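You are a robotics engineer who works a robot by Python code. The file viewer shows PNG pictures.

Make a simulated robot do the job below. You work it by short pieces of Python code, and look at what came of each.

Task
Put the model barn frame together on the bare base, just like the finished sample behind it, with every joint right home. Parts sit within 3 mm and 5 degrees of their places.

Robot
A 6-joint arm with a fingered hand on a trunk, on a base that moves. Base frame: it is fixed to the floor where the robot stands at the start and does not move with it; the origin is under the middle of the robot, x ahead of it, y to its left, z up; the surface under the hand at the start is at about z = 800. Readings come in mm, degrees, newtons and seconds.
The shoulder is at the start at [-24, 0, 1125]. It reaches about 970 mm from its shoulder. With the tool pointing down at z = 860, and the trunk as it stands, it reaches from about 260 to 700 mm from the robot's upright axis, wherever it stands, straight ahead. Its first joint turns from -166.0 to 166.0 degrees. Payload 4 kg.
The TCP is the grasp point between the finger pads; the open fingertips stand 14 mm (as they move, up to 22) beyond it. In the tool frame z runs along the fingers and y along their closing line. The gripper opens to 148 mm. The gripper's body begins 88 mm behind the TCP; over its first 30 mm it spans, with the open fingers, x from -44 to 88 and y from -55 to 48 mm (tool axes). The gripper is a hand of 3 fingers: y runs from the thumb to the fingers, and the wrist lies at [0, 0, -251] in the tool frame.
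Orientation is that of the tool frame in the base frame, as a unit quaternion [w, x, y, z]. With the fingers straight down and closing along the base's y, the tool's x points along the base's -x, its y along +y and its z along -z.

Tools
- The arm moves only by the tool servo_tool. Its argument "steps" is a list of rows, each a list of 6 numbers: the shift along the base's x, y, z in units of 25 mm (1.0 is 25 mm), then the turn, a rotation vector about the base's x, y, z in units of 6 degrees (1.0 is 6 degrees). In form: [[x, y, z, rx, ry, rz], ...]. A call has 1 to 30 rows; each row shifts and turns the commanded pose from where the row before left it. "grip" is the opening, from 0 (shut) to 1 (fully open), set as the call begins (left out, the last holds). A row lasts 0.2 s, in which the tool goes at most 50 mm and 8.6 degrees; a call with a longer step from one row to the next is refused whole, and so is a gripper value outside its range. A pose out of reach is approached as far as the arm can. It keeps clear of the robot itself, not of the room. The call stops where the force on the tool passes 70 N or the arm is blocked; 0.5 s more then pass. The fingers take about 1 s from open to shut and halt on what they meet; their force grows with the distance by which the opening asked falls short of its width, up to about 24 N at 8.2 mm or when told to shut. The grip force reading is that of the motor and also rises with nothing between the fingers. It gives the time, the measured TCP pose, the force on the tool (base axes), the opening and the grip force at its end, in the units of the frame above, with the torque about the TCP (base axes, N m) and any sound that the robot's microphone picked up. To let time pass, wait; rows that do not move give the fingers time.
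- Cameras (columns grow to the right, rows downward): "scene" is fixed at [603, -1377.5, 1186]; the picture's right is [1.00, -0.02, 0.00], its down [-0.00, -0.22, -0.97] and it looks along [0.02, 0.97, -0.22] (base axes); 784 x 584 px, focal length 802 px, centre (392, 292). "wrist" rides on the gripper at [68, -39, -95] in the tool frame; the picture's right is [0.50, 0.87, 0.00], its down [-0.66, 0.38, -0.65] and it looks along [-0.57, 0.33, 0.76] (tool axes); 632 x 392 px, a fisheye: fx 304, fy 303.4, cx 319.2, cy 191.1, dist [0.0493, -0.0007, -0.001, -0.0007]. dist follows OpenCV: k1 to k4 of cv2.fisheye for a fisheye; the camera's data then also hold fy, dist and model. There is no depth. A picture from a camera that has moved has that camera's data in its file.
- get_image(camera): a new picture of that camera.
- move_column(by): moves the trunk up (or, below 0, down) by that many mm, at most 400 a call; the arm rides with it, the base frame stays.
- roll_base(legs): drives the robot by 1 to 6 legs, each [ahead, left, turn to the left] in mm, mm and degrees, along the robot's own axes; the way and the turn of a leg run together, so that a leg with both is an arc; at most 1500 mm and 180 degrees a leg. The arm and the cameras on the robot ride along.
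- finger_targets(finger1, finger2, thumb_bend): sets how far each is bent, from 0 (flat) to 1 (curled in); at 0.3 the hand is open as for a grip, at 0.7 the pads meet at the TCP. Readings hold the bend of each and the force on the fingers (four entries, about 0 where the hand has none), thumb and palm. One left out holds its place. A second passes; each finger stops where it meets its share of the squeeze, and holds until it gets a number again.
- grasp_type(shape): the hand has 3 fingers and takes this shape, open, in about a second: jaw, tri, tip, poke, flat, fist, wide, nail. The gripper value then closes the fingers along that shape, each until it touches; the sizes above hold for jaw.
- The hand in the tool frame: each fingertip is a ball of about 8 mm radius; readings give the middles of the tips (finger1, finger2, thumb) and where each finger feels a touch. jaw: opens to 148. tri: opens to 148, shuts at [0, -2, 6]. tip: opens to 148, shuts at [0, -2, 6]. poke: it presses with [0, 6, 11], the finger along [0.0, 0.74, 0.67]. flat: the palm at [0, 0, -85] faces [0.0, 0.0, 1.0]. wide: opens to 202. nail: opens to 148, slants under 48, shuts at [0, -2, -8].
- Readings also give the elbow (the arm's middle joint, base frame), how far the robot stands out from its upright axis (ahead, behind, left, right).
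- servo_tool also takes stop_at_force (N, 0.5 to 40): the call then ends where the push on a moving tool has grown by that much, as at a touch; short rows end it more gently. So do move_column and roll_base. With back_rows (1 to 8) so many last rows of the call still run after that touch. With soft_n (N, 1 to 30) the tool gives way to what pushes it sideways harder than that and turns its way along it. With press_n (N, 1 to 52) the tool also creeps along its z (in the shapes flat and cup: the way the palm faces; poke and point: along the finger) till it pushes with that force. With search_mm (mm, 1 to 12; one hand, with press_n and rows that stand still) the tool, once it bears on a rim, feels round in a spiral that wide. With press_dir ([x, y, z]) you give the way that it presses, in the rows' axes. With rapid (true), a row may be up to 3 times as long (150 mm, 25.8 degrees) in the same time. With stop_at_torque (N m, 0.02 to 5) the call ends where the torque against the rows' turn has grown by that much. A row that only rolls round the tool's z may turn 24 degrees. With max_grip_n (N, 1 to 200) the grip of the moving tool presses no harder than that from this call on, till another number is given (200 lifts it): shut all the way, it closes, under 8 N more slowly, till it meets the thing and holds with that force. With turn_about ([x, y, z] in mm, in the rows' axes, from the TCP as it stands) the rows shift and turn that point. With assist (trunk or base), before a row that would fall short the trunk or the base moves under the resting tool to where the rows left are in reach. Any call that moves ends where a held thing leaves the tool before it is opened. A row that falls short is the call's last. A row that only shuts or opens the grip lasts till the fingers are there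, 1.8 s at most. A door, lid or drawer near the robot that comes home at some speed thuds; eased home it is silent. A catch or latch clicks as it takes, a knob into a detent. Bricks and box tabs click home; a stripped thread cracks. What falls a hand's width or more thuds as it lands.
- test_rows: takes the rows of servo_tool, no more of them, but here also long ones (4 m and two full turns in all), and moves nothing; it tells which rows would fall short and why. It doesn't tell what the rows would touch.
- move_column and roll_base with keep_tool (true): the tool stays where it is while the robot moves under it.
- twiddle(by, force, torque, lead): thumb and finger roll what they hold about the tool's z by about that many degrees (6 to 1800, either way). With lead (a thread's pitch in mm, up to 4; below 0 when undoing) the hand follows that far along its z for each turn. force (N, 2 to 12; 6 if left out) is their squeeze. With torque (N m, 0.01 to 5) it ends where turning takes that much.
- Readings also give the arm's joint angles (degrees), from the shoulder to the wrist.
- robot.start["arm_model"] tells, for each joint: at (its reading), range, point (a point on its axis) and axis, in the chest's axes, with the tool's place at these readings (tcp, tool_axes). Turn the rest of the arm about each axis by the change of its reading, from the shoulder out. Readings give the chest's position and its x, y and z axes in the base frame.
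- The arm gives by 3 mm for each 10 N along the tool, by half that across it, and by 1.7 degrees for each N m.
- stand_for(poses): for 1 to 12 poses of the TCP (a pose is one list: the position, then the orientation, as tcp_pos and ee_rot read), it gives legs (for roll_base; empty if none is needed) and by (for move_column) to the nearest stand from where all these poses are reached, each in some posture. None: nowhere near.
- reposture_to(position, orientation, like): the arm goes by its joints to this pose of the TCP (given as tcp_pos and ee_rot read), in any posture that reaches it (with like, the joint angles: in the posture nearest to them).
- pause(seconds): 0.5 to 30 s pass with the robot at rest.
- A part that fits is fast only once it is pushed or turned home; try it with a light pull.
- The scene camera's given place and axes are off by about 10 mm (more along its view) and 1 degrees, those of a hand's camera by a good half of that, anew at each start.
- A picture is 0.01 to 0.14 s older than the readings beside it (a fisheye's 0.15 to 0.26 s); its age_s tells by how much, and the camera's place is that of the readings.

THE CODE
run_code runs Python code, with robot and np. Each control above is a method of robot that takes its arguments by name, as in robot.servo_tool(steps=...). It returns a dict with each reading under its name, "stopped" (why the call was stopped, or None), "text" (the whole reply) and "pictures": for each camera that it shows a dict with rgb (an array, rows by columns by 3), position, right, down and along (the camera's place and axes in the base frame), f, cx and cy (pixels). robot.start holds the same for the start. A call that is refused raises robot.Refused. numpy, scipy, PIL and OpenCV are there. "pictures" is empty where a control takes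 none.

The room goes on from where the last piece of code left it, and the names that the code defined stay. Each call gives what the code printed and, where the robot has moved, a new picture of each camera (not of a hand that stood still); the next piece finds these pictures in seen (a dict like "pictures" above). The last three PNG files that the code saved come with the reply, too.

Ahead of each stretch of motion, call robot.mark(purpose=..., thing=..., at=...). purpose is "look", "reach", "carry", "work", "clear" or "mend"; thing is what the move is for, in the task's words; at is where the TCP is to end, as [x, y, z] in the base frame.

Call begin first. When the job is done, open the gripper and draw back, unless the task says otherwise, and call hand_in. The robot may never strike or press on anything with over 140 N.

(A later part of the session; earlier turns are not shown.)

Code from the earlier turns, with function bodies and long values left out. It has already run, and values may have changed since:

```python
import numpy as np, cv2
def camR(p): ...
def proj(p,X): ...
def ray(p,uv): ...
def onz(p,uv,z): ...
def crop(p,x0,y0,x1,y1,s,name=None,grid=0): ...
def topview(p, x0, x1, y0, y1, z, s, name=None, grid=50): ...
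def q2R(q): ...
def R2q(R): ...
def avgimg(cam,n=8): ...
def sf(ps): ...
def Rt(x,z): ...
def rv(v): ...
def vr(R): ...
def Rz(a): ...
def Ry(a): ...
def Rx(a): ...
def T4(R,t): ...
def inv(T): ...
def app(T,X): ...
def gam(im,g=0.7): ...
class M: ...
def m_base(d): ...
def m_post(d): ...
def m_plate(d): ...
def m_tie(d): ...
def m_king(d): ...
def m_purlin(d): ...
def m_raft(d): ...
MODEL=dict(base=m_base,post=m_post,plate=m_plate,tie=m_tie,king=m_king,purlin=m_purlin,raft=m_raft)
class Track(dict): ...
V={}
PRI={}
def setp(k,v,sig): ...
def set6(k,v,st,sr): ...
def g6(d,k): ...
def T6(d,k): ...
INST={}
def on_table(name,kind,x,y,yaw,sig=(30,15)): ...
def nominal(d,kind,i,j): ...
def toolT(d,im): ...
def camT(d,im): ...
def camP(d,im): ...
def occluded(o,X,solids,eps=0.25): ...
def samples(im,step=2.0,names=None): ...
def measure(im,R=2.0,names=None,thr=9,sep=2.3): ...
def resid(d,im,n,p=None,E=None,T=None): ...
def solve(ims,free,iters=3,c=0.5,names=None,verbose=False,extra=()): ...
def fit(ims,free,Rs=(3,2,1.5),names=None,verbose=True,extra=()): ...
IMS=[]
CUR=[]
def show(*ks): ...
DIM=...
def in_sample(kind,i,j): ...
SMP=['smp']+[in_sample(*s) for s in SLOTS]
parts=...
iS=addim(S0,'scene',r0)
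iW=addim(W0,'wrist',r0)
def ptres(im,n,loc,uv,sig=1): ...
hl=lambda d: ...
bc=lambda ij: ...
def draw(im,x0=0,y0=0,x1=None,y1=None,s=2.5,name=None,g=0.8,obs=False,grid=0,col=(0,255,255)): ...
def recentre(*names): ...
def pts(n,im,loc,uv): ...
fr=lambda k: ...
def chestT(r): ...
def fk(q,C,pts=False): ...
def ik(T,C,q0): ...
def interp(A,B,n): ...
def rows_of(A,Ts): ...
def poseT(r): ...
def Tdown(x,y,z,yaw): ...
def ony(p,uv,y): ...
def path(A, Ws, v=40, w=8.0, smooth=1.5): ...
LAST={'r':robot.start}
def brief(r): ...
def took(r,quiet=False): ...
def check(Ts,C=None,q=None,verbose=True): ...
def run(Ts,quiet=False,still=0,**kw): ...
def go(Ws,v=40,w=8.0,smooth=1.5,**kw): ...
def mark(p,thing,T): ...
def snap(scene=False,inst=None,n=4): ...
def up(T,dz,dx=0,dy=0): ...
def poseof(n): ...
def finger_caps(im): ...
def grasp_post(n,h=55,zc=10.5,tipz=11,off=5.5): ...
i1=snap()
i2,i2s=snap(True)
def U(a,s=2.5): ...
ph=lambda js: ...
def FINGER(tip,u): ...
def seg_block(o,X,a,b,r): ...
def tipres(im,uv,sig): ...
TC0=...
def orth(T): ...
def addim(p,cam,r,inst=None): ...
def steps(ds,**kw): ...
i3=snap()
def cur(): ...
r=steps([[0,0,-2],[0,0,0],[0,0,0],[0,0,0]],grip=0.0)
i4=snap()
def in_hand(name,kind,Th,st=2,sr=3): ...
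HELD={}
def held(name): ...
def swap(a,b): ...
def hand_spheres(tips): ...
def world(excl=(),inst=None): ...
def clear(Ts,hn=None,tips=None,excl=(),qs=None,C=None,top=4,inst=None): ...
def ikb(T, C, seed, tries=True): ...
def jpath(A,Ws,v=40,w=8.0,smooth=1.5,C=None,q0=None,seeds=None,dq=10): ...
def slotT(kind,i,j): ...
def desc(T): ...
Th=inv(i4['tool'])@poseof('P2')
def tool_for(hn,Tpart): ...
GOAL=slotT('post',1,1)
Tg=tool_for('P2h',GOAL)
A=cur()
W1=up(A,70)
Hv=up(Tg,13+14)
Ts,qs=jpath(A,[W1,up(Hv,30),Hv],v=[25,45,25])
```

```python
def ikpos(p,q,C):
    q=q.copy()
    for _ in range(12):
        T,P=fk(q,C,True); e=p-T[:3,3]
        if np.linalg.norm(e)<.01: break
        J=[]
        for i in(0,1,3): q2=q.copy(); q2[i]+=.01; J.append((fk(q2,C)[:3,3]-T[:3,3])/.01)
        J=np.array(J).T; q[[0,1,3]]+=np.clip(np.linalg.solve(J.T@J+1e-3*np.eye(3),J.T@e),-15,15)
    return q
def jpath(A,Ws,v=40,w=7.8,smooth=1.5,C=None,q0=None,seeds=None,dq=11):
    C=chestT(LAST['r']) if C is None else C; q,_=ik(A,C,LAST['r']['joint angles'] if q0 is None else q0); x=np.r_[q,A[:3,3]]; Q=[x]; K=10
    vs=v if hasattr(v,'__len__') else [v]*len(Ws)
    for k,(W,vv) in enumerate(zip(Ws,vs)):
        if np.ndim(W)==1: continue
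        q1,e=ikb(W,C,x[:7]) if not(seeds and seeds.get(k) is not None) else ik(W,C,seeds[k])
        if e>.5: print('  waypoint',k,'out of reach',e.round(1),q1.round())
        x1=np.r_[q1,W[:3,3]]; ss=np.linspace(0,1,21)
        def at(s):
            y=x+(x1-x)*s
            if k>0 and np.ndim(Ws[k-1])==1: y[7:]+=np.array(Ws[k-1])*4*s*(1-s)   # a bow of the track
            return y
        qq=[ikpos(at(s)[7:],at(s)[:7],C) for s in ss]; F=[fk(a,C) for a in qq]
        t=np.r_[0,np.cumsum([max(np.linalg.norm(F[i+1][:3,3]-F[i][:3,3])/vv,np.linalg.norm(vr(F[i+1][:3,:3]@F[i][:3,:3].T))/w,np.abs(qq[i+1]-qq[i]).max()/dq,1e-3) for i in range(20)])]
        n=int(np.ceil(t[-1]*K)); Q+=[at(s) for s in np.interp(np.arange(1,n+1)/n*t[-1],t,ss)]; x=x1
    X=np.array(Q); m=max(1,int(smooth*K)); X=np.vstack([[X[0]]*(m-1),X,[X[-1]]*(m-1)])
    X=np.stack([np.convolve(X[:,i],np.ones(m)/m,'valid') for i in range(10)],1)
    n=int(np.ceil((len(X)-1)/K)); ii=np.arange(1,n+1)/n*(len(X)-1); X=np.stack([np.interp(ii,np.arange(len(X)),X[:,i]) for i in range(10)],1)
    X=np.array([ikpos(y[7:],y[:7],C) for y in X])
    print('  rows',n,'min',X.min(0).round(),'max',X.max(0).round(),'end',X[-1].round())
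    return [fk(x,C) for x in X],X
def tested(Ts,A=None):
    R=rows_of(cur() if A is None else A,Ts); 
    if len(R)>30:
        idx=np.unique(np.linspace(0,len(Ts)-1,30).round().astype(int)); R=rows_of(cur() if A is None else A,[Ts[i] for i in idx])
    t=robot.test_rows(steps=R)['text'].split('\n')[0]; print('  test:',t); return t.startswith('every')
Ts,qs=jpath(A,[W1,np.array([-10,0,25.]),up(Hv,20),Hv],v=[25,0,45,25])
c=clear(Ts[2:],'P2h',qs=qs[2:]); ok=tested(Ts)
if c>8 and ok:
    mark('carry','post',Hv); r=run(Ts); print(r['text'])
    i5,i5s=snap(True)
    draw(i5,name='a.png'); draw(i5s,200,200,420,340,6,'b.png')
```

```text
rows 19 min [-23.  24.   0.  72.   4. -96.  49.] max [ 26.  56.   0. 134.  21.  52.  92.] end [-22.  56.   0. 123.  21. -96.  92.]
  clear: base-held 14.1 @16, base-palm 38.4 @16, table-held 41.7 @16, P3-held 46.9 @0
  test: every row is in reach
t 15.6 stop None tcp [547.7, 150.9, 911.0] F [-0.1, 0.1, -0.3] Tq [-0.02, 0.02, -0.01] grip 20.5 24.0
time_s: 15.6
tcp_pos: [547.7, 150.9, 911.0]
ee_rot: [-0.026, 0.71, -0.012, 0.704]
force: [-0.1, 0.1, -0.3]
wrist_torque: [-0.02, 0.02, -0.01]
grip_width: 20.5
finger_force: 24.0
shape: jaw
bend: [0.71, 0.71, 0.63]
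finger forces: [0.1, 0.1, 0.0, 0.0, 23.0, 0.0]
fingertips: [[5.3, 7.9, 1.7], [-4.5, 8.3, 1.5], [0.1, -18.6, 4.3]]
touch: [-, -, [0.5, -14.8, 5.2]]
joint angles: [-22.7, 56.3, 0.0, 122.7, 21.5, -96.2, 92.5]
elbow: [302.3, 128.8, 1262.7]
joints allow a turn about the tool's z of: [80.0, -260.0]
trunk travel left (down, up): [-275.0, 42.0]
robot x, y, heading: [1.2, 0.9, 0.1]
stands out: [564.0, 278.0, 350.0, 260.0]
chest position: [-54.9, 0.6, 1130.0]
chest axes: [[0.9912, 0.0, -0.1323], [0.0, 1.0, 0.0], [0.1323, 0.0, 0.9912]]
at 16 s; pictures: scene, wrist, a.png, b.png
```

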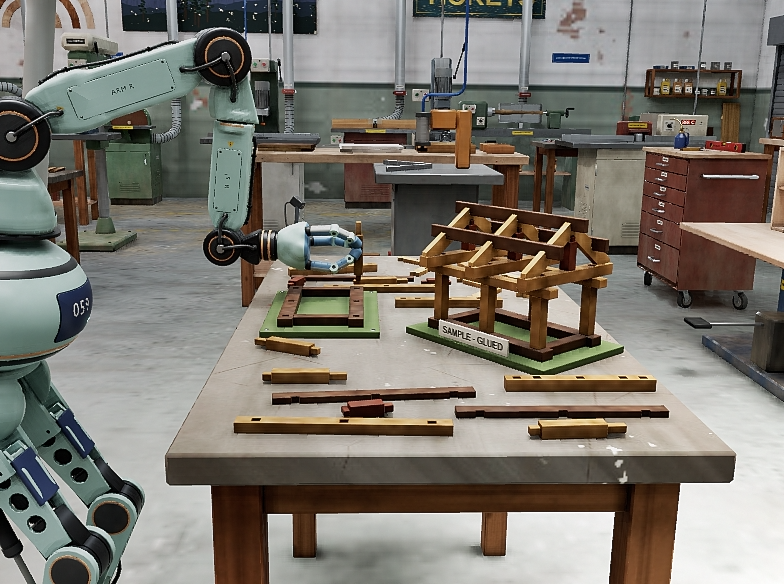

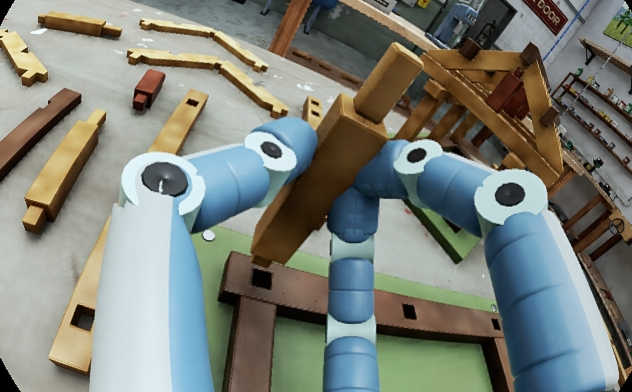

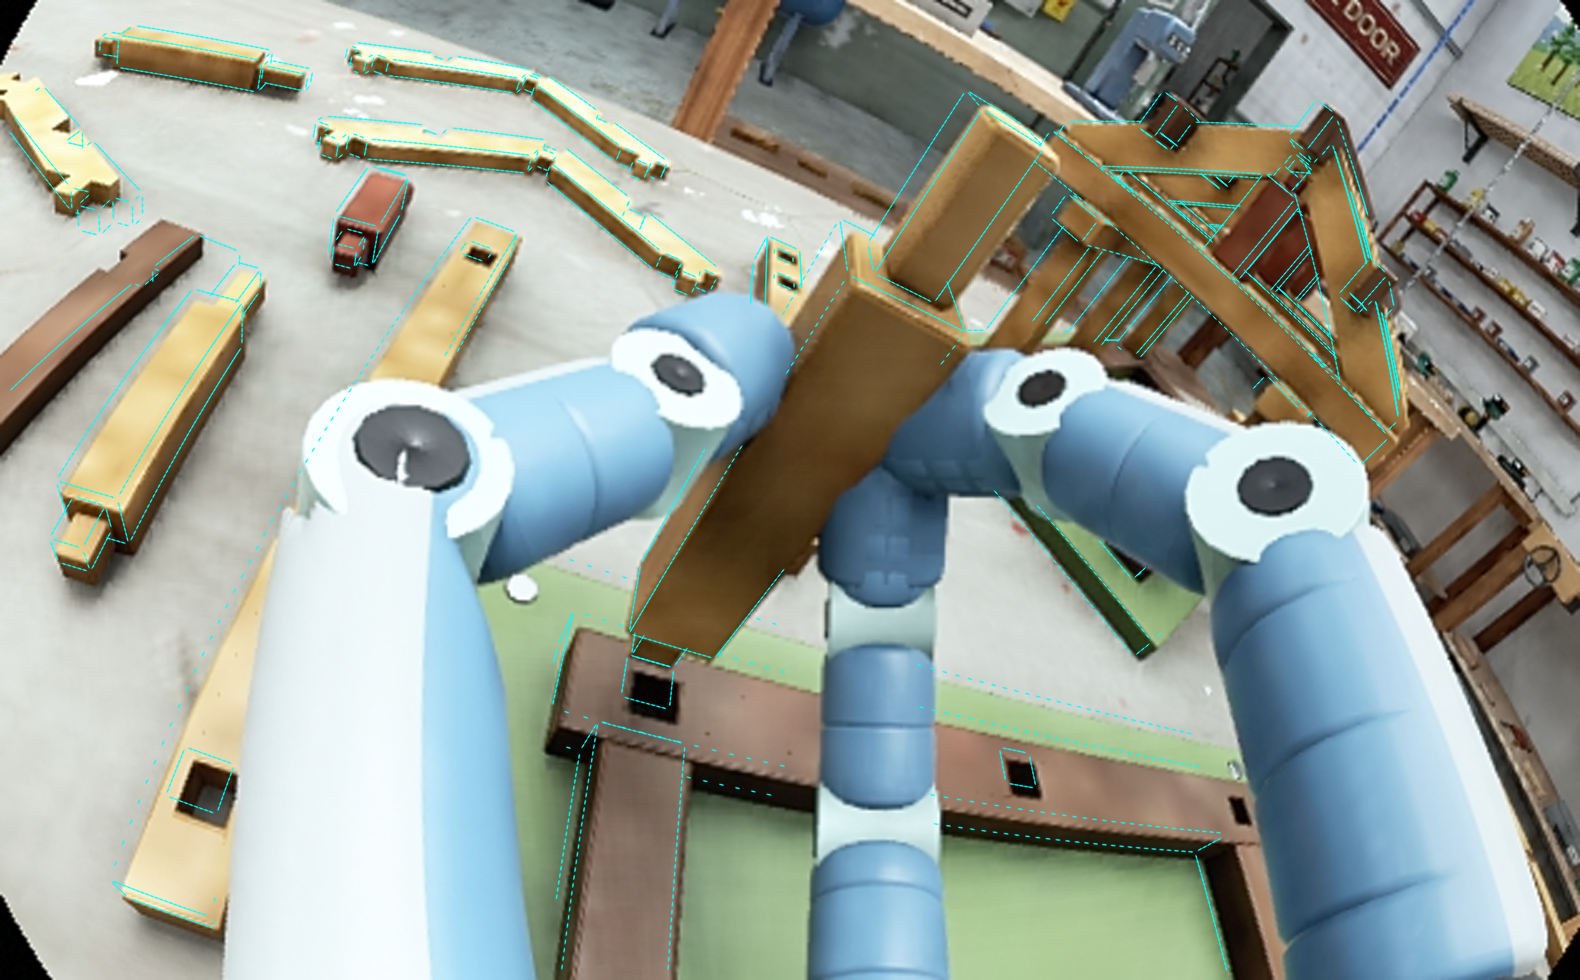

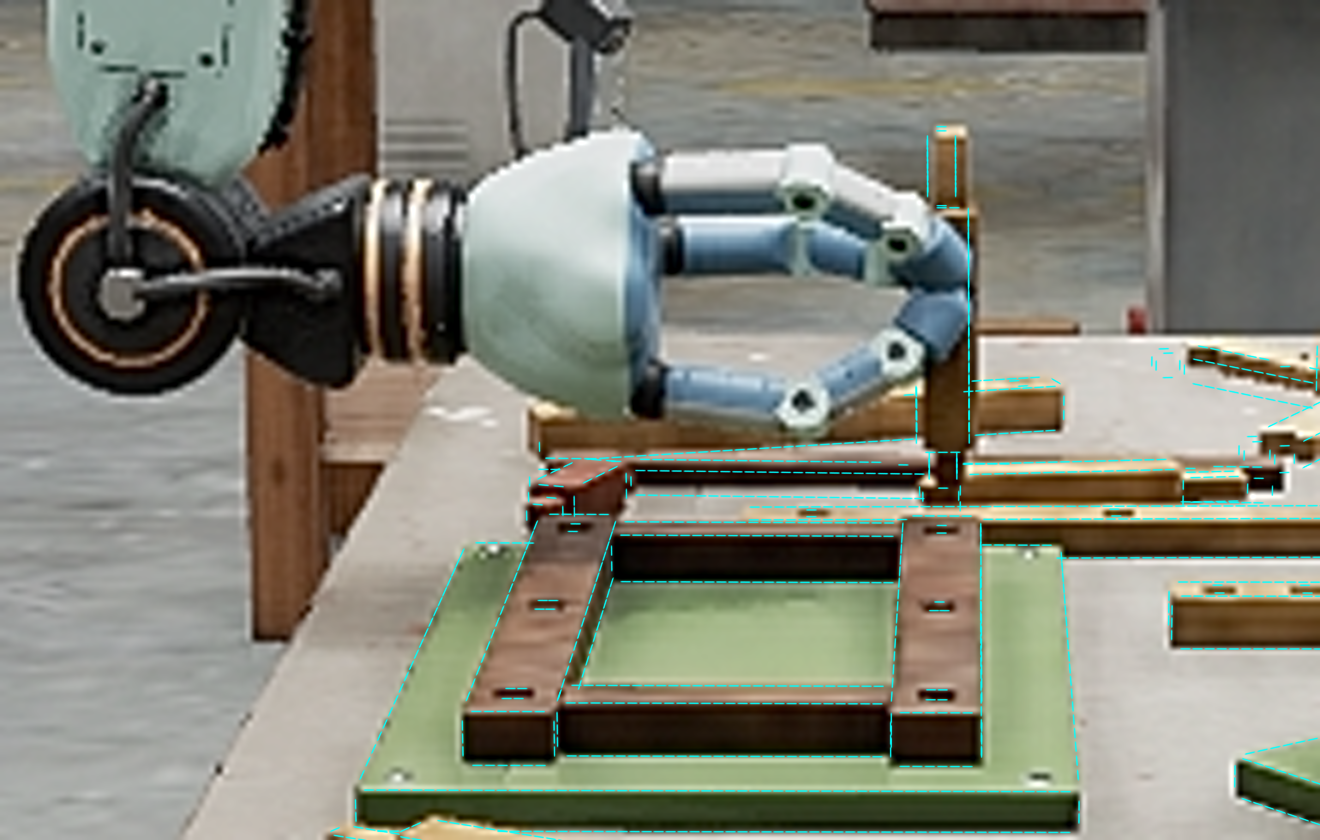

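```python
def snap(scene=False,inst=None,n=4):
    r=LAST['r']; a=addim(avgimg('wrist',n),'wrist',r,inst)
    if scene:
        b=addim(avgimg('scene',2),'scene',r,inst); b['id']=a['id']; b['tool']=a['tool']; return a,b
    return a
i5s['id']=i5['id']
def own(im): return lambda k:k.startswith('im%d.'%im['id'])
def pre(*ns): return lambda k:any(k.startswith(n+'.') for n in ns)
def loosen(im,st,sr):
    for i in range(6): k='im%d.%d'%(im['id'],i); PRI[k]=(0,st if i<3 else sr)
in_hand('P2h2','post',held('P2h')); swap('P2h','P2h2'); i5['inst']=list(CUR); i5s['inst']=list(CUR)
loosen(i5,3,1)
fit([i5],own(i5),Rs=(8,5,3,2),names=['base']+SMP); show('im%d'%i5['id'])
fit([i5],pre('P2h2'),Rs=(8,5,3,2),names=['P2h2']); show('P2h2')
V['R1.x']+=12; V['R1.y']+=18; V['U3.x']-=0; V['U3.y']+=9
left=['P5','P6','A2','T2','K3','U3','R1','R2','R3']
fit([i5,iW],pre(*left),Rs=(6,4,3,2),names=left); show(*left)
draw(i5,name='a.png'); draw(iW,316,100,632,392,4,name='b.png');
```

```text
n 982 med 0.279 step 0.02
im7.0=0.81(0.14)  im7.1=-1.64(0.04)  im7.2=3.49(0.07)  im7.3=0.08(0.02)  im7.4=-0.37(0.02)  im7.5=0.34(0.03)
n 325 med 0.356 step 0.027
P2h2.0=-0.98(0.09)  P2h2.1=0.55(0.05)  P2h2.2=0.15(0.05)  P2h2.3=1.27(0.04)  P2h2.4=-1.14(0.09)  P2h2.5=-1.93(0.25)
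n 1954 med 0.212 step 0.05
P5.x=594.05(0.05)  P5.y=301.70(0.04)  P5.a=9.31(0.06)  P6.x=801.99(0.18)  P6.y=457.83(0.22)  P6.a=-73.95(0.28)  A2.x=611.34(0.05)  A2.y=243.78(0.06)  A2.a=3.53(0.03)  T2.x=732.42(0.18)  T2.y=122.09(0.14)  T2.a=2.56(0.11)  K3.x=720.85(0.15)  K3.y=298.23(0.09)  K3.a=10.59(0.26)  U3.x=535.08(0.49)  U3.y=330.34(0.23)  U3.a=181.75(0.15)  R1.x=663.06(0.18)  R1.y=496.38(0.16)  R1.a=-81.61(0.14)  R2.x=780.12(0.13)  R2.y=257.05(0.12)  R2.a=-88.34(0.10)  R3.x=885.56(0.19)  R3.y=302.01(0.14)  R3.a=-88.16(0.15)
at 16 s; pictures: a.png, b.png
```

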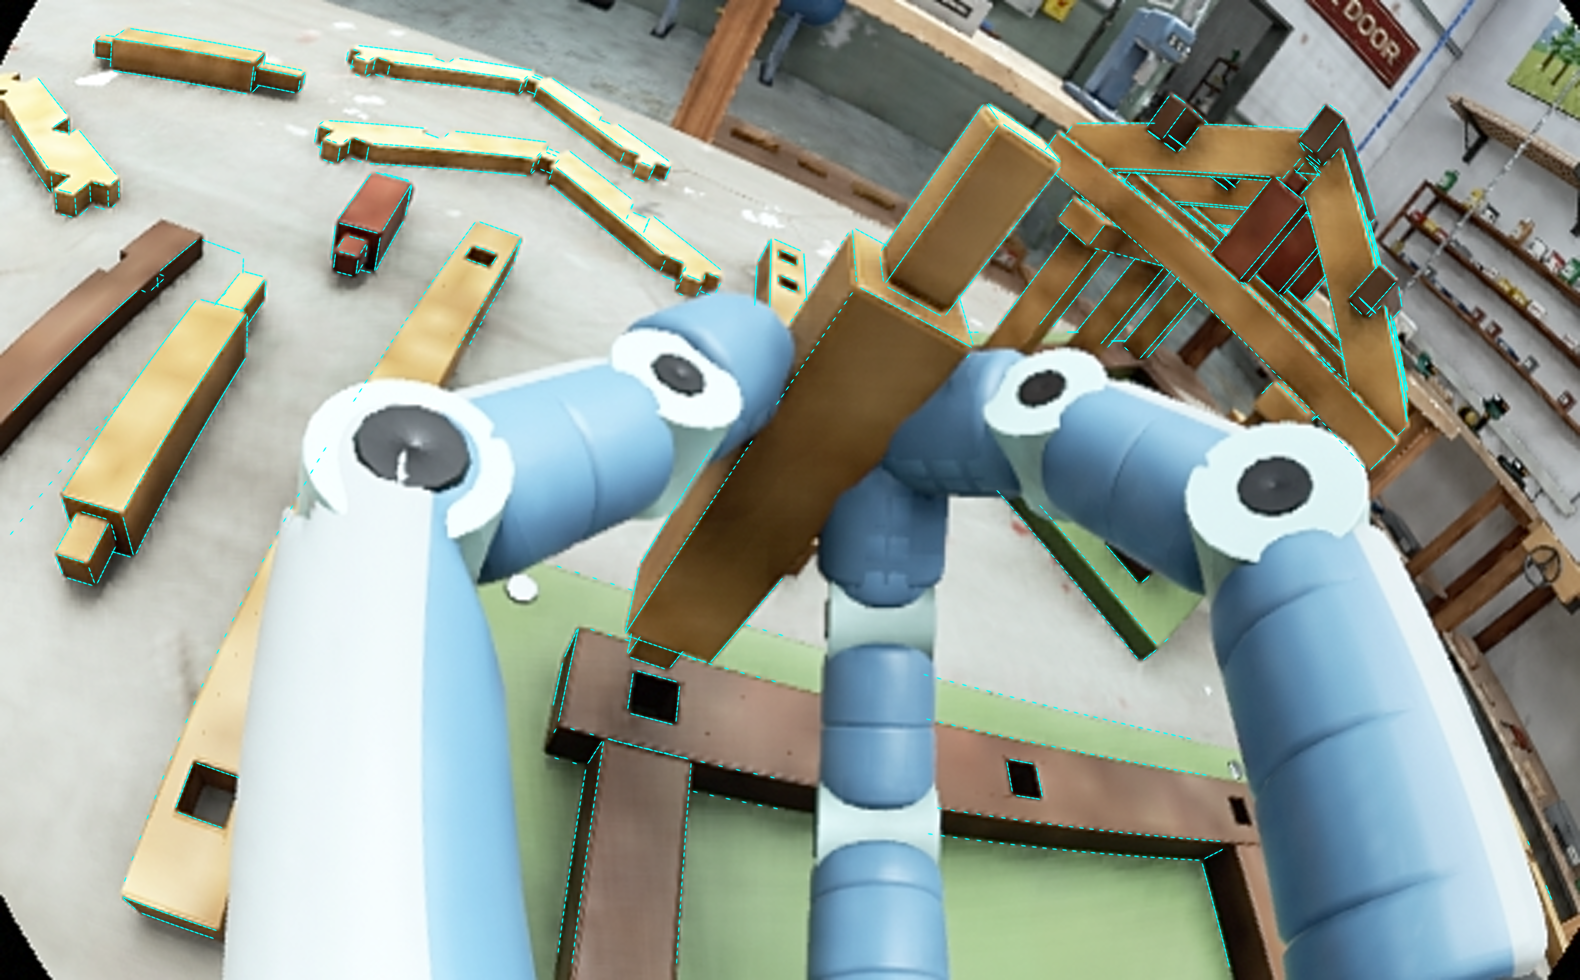

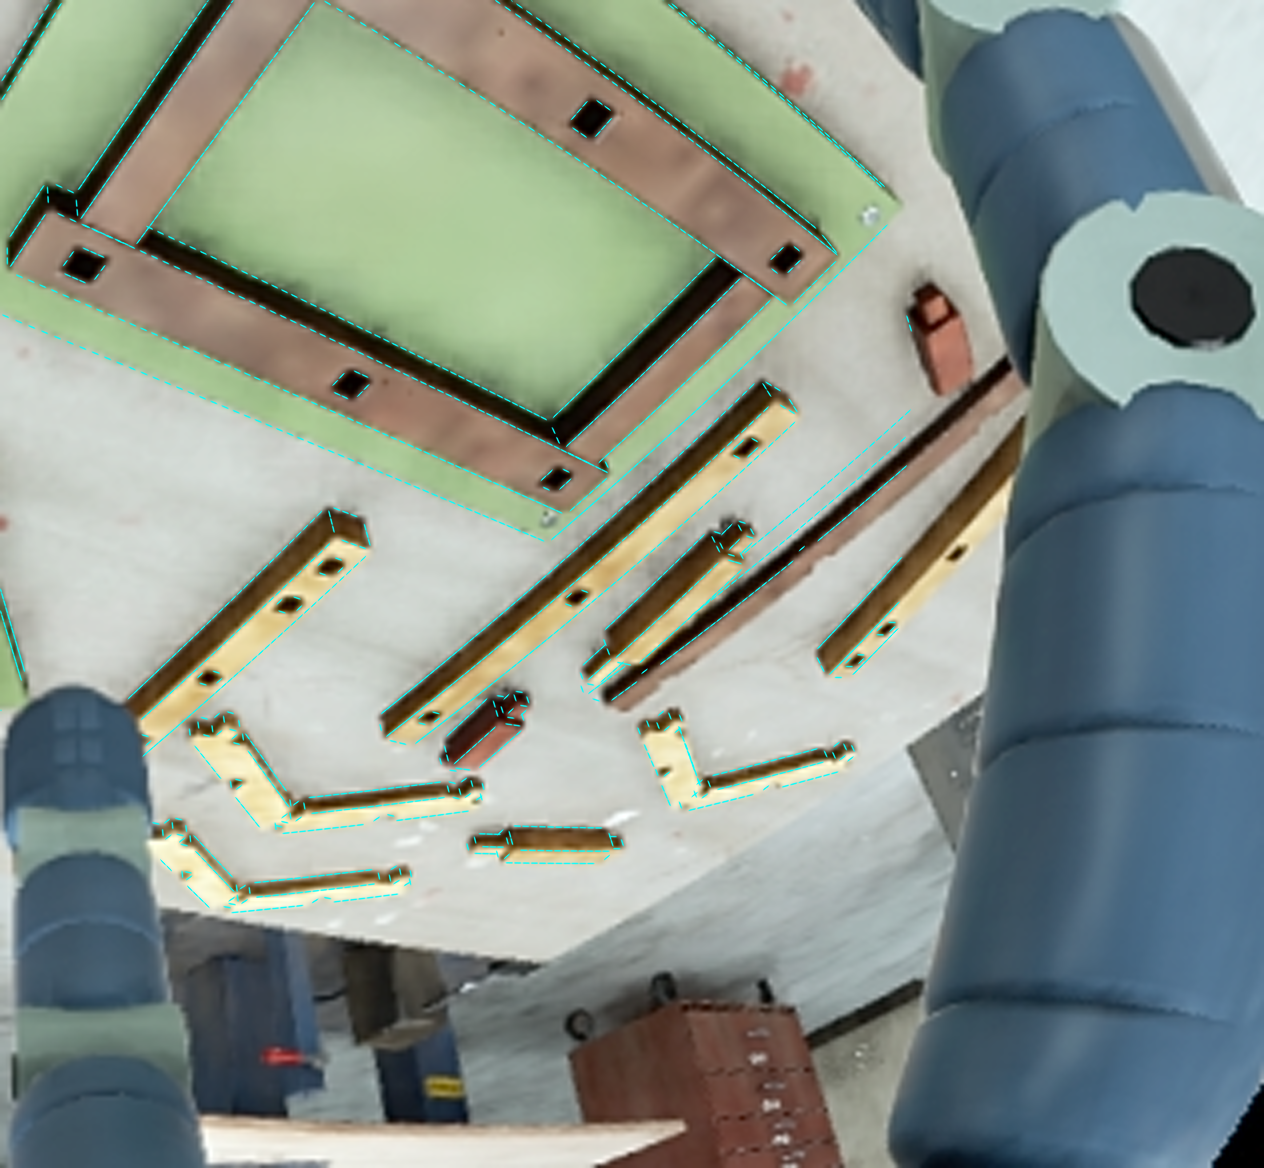

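```python
setp('U3.x',533,20); setp('U3.y',349,20); setp('U3.a',181.7,10)
fit([i5,iW],pre('U3'),Rs=(5,3,2),names=['U3']); recentre(*parts)
for im in IMS: loosen(im,.7,.2)
GL=[iS,iW,i1,i2,i3,i5]
fit(GL,lambda k:True,Rs=(2,1.5)); show('sc','wc','base','smp',*DIM); show('U3','im1','im2','im3','im5','im7','P2h2')
def rel(im,hn,goal): 
    X=inv(goal)@INST[hn][1](V,im); return X
def report(im,hn,goal,pts):
    X=rel(im,hn,goal); print('  rel',desc(X),' pts',(app(X,pts)-pts).round(2).tolist()); return X
tipP=np.array([[0,0,-13.],[0,0,105]])
report(i5,'P2h2',slotT('post',1,1),tipP)
fit([i5,i5s],pre('P2h2'),Rs=(1.5,),names=['P2h2']); report(i5,'P2h2',slotT('post',1,1),tipP)
draw(i5,200,20,470,320,4.5,'a.png',obs=True); draw(i5s,330,215,390,300,14,'b.png',obs=True);
```

```text
n 165 med 0.101 step 0.001
n 13233 med 0.195 step 0.087
tz=798.77(0.65)  sill_h=15.70(0.07)  span=120.27(0.21)  sill_w=25.62(0.09)  sill_l=249.54(0.42)  brd_w=199.96(0.36)  brd_l=299.90(0.51)  brd_t=11.94(0.07)  cs_y=105.01(0.18)  cs_w=19.52(0.09)  cs_d=0.04(0.08)  bay=105.12(0.18)  hole=11.08(0.08)  hole2=10.96(0.11)  hole3=10.51(0.24)  post_w=17.19(0.04)  ten=9.13(0.03)  post_l=80.55(0.14)  ten_b=12.88(0.06)  ten_t=24.43(0.07)  pl_l=259.35(0.45)  pl_w=19.83(0.13)  pl_h=13.95(0.06)  tie_l=208.12(0.39)  tie_w=19.20(0.14)  tie_h=17.79(0.07)  foot=88.03(0.18)  k_w=17.35(0.08)  k_ten=8.99(0.18)  k_l=44.30(0.14)  k_bt=9.89(0.27)  k_bw=14.12(0.41)  k_b=12.46(0.24)  k_t=7.92(0.20)  u_l=269.91(0.46)  u_nw=10.62(0.21)  u_nd=3.97(0.10)  u_h=19.24(0.07)  u_t=9.17(0.05)  r_t=9.62(0.06)  r_k=0.69(0.00)  r_top=77.25(0.18)  r_bot=49.94(0.15)  r_nw=10.61(0.21)  r_px=55.12(0.12)  r_fw=9.77(0.18)  r_end=101.86(0.20)  r_sw=9.17(0.43)  r_nz=64.84(0.18)  r_pz=29.80(0.13)  r_fl=11.55(0.18)  r_sz=59.65(0.33)  sc.0=3.85(2.37)  sc.1=5.80(0.68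)  sc.2=-7.98(2.14)  sc.3=-0.34(0.01)  sc.4=-0.48(0.11)  sc.5=-0.88(0.03)  wc.0=-9.21(0.39)  wc.1=-0.49(0.45)  wc.2=14.40(0.67)  wc.3=-0.73(0.09)  wc.4=0.44(0.10)  wc.5=0.13(0.12)  base.x=495.66(0.57)  base.y=47.07(0.49)  base.a=1.72(0.11)  smp.x=817.24(0.63)  smp.y=-113.13(0.76)  smp.a=39.78(0.11)
U3.x=537.04(1.11)  U3.y=348.45(0.94)  U3.a=181.70(0.17)  im1.0=0.17(0.53)  im1.1=0.14(0.59)  im1.2=0.46(0.39)  im1.3=-0.06(0.09)  im1.4=0.14(0.09)  im1.5=0.12(0.09)  im2.0=0.28(0.45)  im2.1=-0.53(0.44)  im2.2=0.20(0.36)  im2.3=-0.19(0.09)  im2.4=0.12(0.09)  im2.5=-0.08(0.09)  im3.0=-0.52(0.45)  im3.1=-0.10(0.43)  im3.2=-0.13(0.34)  im3.3=0.12(0.09)  im3.4=0.03(0.09)  im3.5=-0.45(0.09)  im5.0=0.36(0.46)  im5.1=0.42(0.44)  im5.2=-1.17(0.38)  im5.3=-0.07(0.09)  im5.4=-0.02(0.09)  im5.5=0.15(0.09)  im7.0=-0.35(0.56)  im7.1=-0.04(0.61)  im7.2=0.81(0.61)  im7.3=0.10(0.13)  im7.4=-0.30(0.09)  im7.5=0.26(0.12)  P2h2.0=0.93(0.66)  P2h2.1=0.80(0.37)  P2h2.2=0.00(0.39)  P2h2.3=1.42(0.13)  P2h2.4=-1.01(0.14)  P2h2.5=-1.94(0.28)
  rel [ 2.29  5.77 28.22] rot [ 1.98 -1.14 -1.65]  pts [[2.56, 6.21, 28.23], [0.15, 2.17, 28.14]]
n 359 med 0.35 step 0.071
  rel [ 2.54  5.69 28.03] rot [ 2.03 -1.02 -1.49]  pts [[2.78, 6.14, 28.04], [0.63, 1.99, 27.95]]
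at 16 s; pictures: a.png, b.png
```

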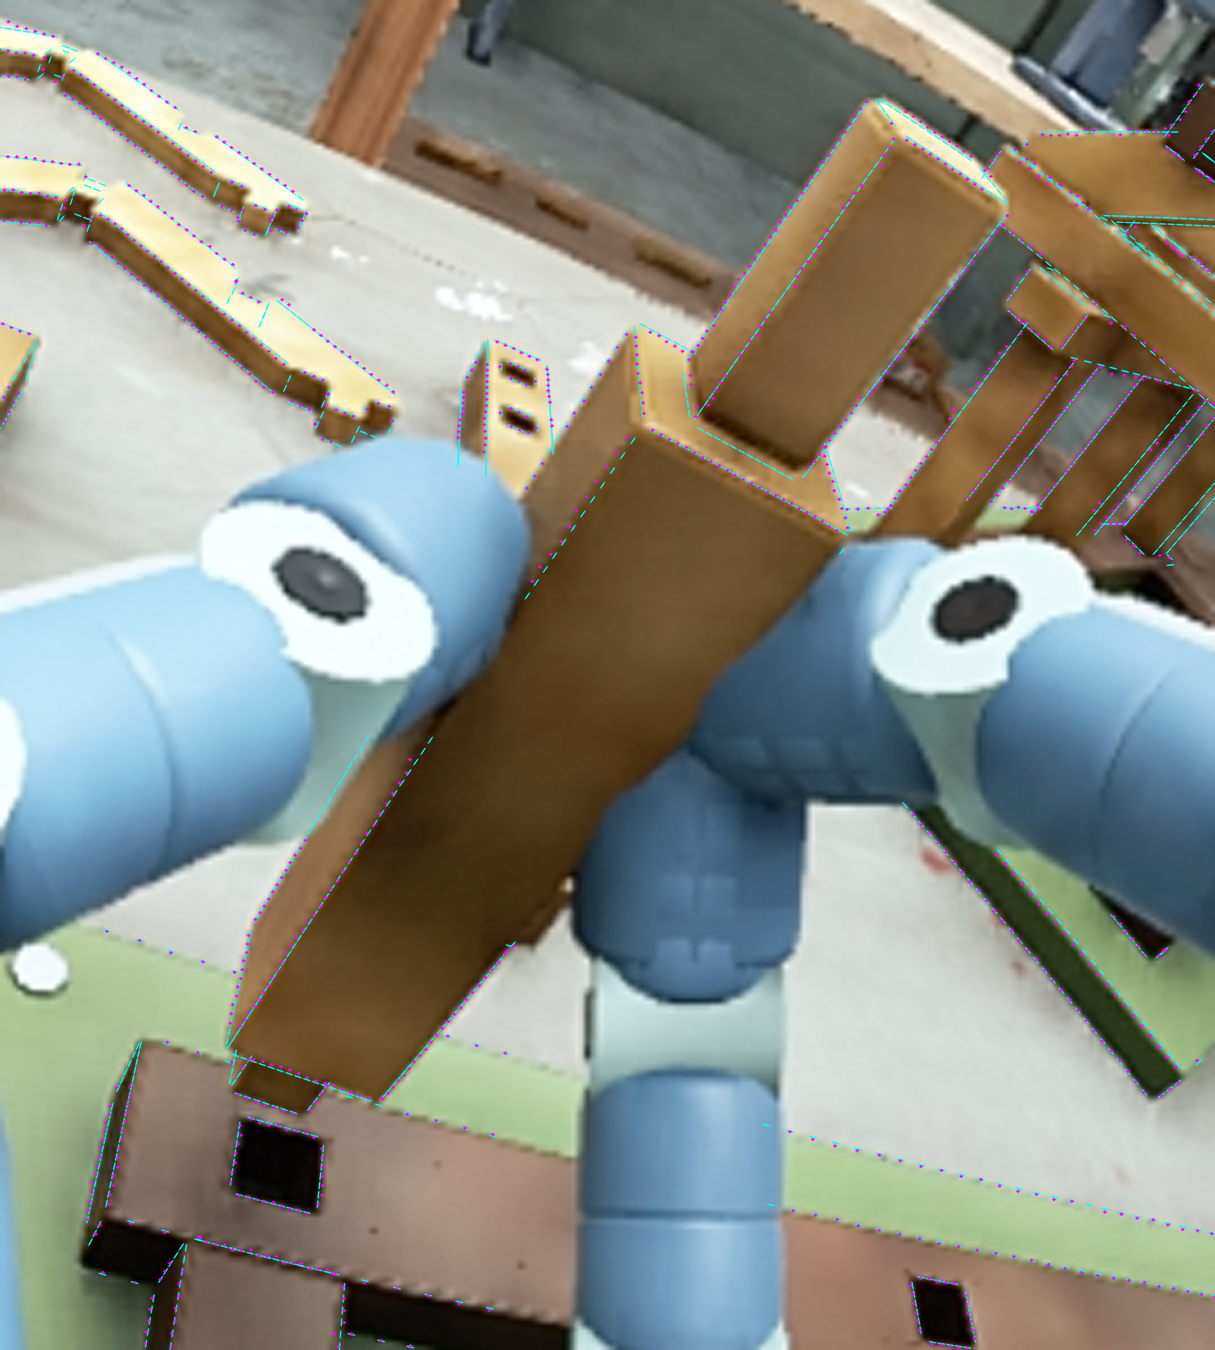

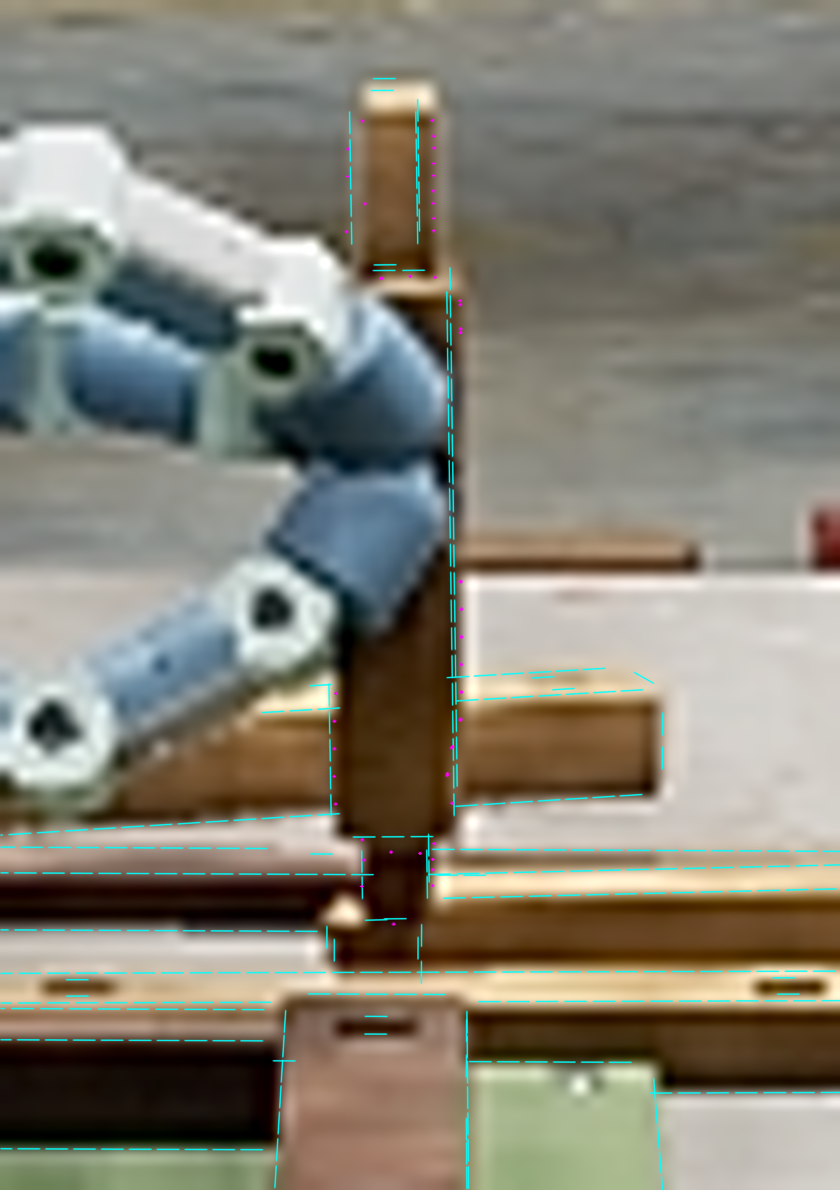

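```python
src=open('lib2.py').read()
lib4=r'''
class M(M):
    def __init__(s): s.E=[]; s.S=[]; s.N=[]
    def prism(s,poly,a,b,ax,edges=True,solid=True,skip=None,bev=True):
        f=(lambda p,h:(p[0],p[1],h)) if ax==2 else (lambda p,h:(p[0],h,p[1])); n=len(poly)
        if edges:
            if WANTN[0]:
                p=np.array(poly,float); e=np.roll(p,-1,0)-p; sg=np.sign((p[:,0]*np.roll(p[:,1],-1)-p[:,1]*np.roll(p[:,0],-1)).sum())
                nn=sg*np.stack([e[:,1],-e[:,0]],1)/(np.linalg.norm(e,axis=1)[:,None]+1e-9); Z=(0,0,0)
            for i in range(n):
                p,q=poly[i],poly[(i+1)%n]
                if skip!='a': s.E.append((f(p,a),f(q,a)))
                if skip!='b': s.E.append((f(p,b),f(q,b)))
                s.E.append((f(p,a),f(p,b)))
                if WANTN[0]:
                    cv=sg*(e[i-1][0]*e[i][1]-e[i-1][1]*e[i][0])>0
                    if skip!='a': s.N.append((f(nn[i],0),f((0,0),-1)) if bev else (Z,Z))
                    if skip!='b': s.N.append((f(nn[i],0),f((0,0),1)) if bev else (Z,Z))
                    s.N.append((f(nn[i-1],0),f(nn[i],0)) if cv and bev else (Z,Z))
        if solid: s.S.append((poly,a,b,ax))
    def hole(s,x,y,z,w):
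        c=[(x-w/2,y-w/2,z),(x+w/2,y-w/2,z),(x+w/2,y+w/2,z),(x-w/2,y+w/2,z)]
        s.E+=[(c[i],c[(i+1)%4]) for i in range(4)]; s.N+=[((0,0,0),(0,0,0))]*4
WANTN=[False]
def m_post(d):
    m=M(); w=d['post_w']/2; t=d['ten']/2; L=d['post_l']
    m.box(-w,w,-w,w,0,L); m.box(-t,t,-t,t,-d['ten_b'],0,skip='b'); m.box(-t,t,-t,t,L,L+d['ten_t'],skip='a'); return m
def m_king(d):
    m=M(); w=d['k_w']/2; t=d['k_ten']/2; L=d['k_l']; b=d['k_bt']/2; bw=d['k_bw']/2
    m.box(-w,w,-w,w,0,L); m.box(-t,t,-t,t,-d['k_b'],0,skip='b'); m.box(-b,b,-bw,bw,L,L+d['k_t'],skip='a'); return m
MODEL.update(post=m_post,king=m_king)
'''
a=src.index('def samples('); b=src.index('SD={}'); s=src[a:b]
s=s.replace("m=MODEL[kind](V); ms[n]=(T,m)","WANTN[0]=True; m=MODEL[kind](V); WANTN[0]=False; ms[n]=(T,m)")
s=s.replace("        out[n]=dict(ei=ei,tt=tt,u=u,n=np.stack([-tg[:,1],tg[:,0]],1))",
"""        N=np.array(m.N,float)[ei]; vl=(o-X)@T[:3,:3]; f1=(N[:,0]*vl).sum(1); f2=(N[:,1]*vl).sum(1); cr=(f1>0)&(f2>0)
        off=np.where(cr[:,None],-(N[:,0]+N[:,1])/2,np.where((((f1>f2)==(f1+f2>0)))[:,None],-N[:,0],-N[:,1]))
        cb=V['c_'+INST[n][0]]; u=proj(p,X+cb*off@T[:3,:3].T); pxmm=p['f']/np.linalg.norm(X-o,axis=1)
        out[n]=dict(ei=ei,tt=tt,u=u,n=np.stack([-tg[:,1],tg[:,0]],1),off=off,sv=cr*(pxmm*0.8*0.55)**2)""")
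s=s.replace("        if keep.sum()>=3: obs[n]=dict(","""        L=pr.mean(2); la=L[I,np.clip(j-5,0,len(offs)-1)]; lb=L[I,np.clip(j+5,0,len(offs)-1)]; con=np.tanh(3*(lb-la)/(la+lb+1))
        if keep.sum()>=3: obs[n]=dict(con=con[keep],off=s['off'][keep],sv=s['sv'][keep],""")
s=s.replace("E[o['ei'],1]*o['tt'][:,None])\n    return ((proj(p,X)-o['m'])*o['n']).sum(1)","E[o['ei'],1]*o['tt'][:,None]+d['c_'+kind]*o['off'])\n    return ((proj(p,X)-o['m'])*o['n']).sum(1)+d['eb_'+im['cam']]*o['con']")
s=s.replace("ks=list(set(dP)|set(dT)|set(dE)); rs.append(r)","sp_k=[k for k in('c_'+kind,'eb_'+im['cam']) if k in idx]; ks=list(set(dP)|set(dT)|set(dE))+sp_k; rs.append(r)")
s=s.replace("(resid(V,im,n,dP.get(k,p0)","(resid({**{q:V[q] for q in('c_'+kind,'eb_'+im['cam'])},k:V[k]+1e-3},im,n,dP.get(k,p0)")
s=s.replace("/(0.3**2+cnt*0.12**2)","/(0.3**2+cnt*(0.12**2+o['sv']))")
lib4+=s; open('lib4.py','w').write(lib4); exec(lib4)
for k in MODEL: setp('c_'+k,.7 if k in('post','king') else .3,.4)
setp('eb_wrist',0,.3); setp('eb_scene',0,.3)
for k in ('post_w','ten','k_w','k_ten'): V[k]+=.4
GL=[iS,iW,i1,i2,i3,i5,i5s]
fit(GL,lambda k:True,Rs=(2,1.5,1.5)); show('sc','wc','base','smp','c_','eb_',*DIM); show('im1','im2','im3','im5','im7','P2h2')
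report(i5,'P2h2',slotT('post',1,1),tipP)
fit([i5],pre('P2h2'),Rs=(1.5,),names=['P2h2']); report(i5,'P2h2',slotT('post',1,1),tipP)
draw(i5,200,20,470,320,4.5,'a.png',obs=True); draw(i5s,330,215,390,300,14,'b.png',obs=True);draw(i3,200,20,470,320,4.5,'c.png',obs=True);
```

```text
n 16703 med 0.146 step 0.117
n 16704 med 0.146 step 0.266
tz=798.61(0.65)  sill_h=15.92(0.08)  span=120.27(0.21)  sill_w=26.48(0.11)  sill_l=250.17(0.43)  brd_w=200.97(0.37)  brd_l=300.22(0.51)  brd_t=12.07(0.06)  cs_y=105.10(0.18)  cs_w=19.94(0.11)  cs_d=-0.34(0.09)  bay=105.10(0.18)  hole=11.44(0.09)  hole2=11.29(0.10)  hole3=11.42(0.20)  post_w=17.80(0.06)  ten=9.68(0.05)  post_l=80.39(0.15)  ten_b=12.89(0.07)  ten_t=25.03(0.07)  pl_l=259.91(0.45)  pl_w=19.90(0.20)  pl_h=14.20(0.07)  tie_l=208.29(0.39)  tie_w=19.84(0.24)  tie_h=17.97(0.08)  foot=88.13(0.18)  k_w=18.10(0.14)  k_ten=9.66(0.20)  k_l=44.12(0.17)  k_bt=9.31(0.40)  k_bw=16.29(0.54)  k_b=12.57(0.24)  k_t=8.30(0.20)  u_l=270.63(0.47)  u_nw=9.97(0.19)  u_nd=3.95(0.10)  u_h=19.96(0.13)  u_t=10.08(0.08)  r_t=9.80(0.12)  r_k=0.68(0.00)  r_top=76.68(0.18)  r_bot=49.27(0.17)  r_nw=11.06(0.20)  r_px=55.14(0.12)  r_fw=9.68(0.21)  r_end=101.99(0.21)  r_sw=9.66(0.36)  r_nz=64.22(0.18)  r_pz=29.20(0.14)  r_fl=11.75(0.20)  r_sz=59.48(0.28)  sc.0=4.74(2.37)  sc.1=5.54(0.67)  sc.2=-8.24(2.14)  sc.3=-0.34(0.01)  sc.4=-0.52(0.11)  sc.5=-0.88(0.03)  wc.0=-9.23(0.39)  wc.1=-0.34(0.45)  wc.2=14.27(0.67)  wc.3=-0.70(0.09)  wc.4=0.47(0.10)  wc.5=0.10(0.12)  base.x=495.54(0.57)  base.y=46.91(0.49)  base.a=1.75(0.11)  smp.x=817.20(0.63)  smp.y=-113.13(0.76)  smp.a=39.82(0.11)  c_base=0.72(0.08)  c_post=0.65(0.07)  c_plate=0.37(0.14)  c_tie=0.63(0.17)  c_king=0.69(0.18)  c_purlin=0.85(0.10)  c_raft=0.03(0.13)  eb_wrist=-0.17(0.01)  eb_scene=-0.15(0.01)
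im1.0=0.14(0.53)  im1.1=0.03(0.59)  im1.2=0.56(0.39)  im1.3=-0.05(0.09)  im1.4=0.12(0.09)  im1.5=0.14(0.09)  im2.0=0.32(0.45)  im2.1=-0.29(0.44)  im2.2=0.35(0.36)  im2.3=-0.19(0.09)  im2.4=0.06(0.09)  im2.5=-0.04(0.09)  im3.0=-0.73(0.45)  im3.1=-0.09(0.43)  im3.2=-0.10(0.34)  im3.3=0.11(0.09)  im3.4=0.09(0.09)  im3.5=-0.46(0.09)  im5.0=0.37(0.46)  im5.1=0.40(0.44)  im5.2=-1.36(0.38)  im5.3=-0.05(0.09)  im5.4=0.04(0.09)  im5.5=0.13(0.09)  im7.0=-0.23(0.56)  im7.1=-0.12(0.61)  im7.2=0.74(0.61)  im7.3=0.09(0.13)  im7.4=-0.34(0.09)  im7.5=0.22(0.12)  P2h2.0=1.16(0.66)  P2h2.1=0.52(0.37)  P2h2.2=-0.51(0.39)  P2h2.3=1.86(0.14)  P2h2.4=0.29(0.15)  P2h2.5=-1.64(0.42)
  rel [ 2.61  5.65 27.63] rot [ 2.38  0.2  -1.38]  pts [[2.58, 6.19, 27.64], [2.93, 1.29, 27.54]]
n 308 med 0.234 step 0.008
  rel [ 2.54  5.67 27.67] rot [ 2.33  0.08 -1.61]  pts [[2.53, 6.2, 27.68], [2.63, 1.4, 27.58]]
at 16 s; pictures: a.png, b.png, c.png
```

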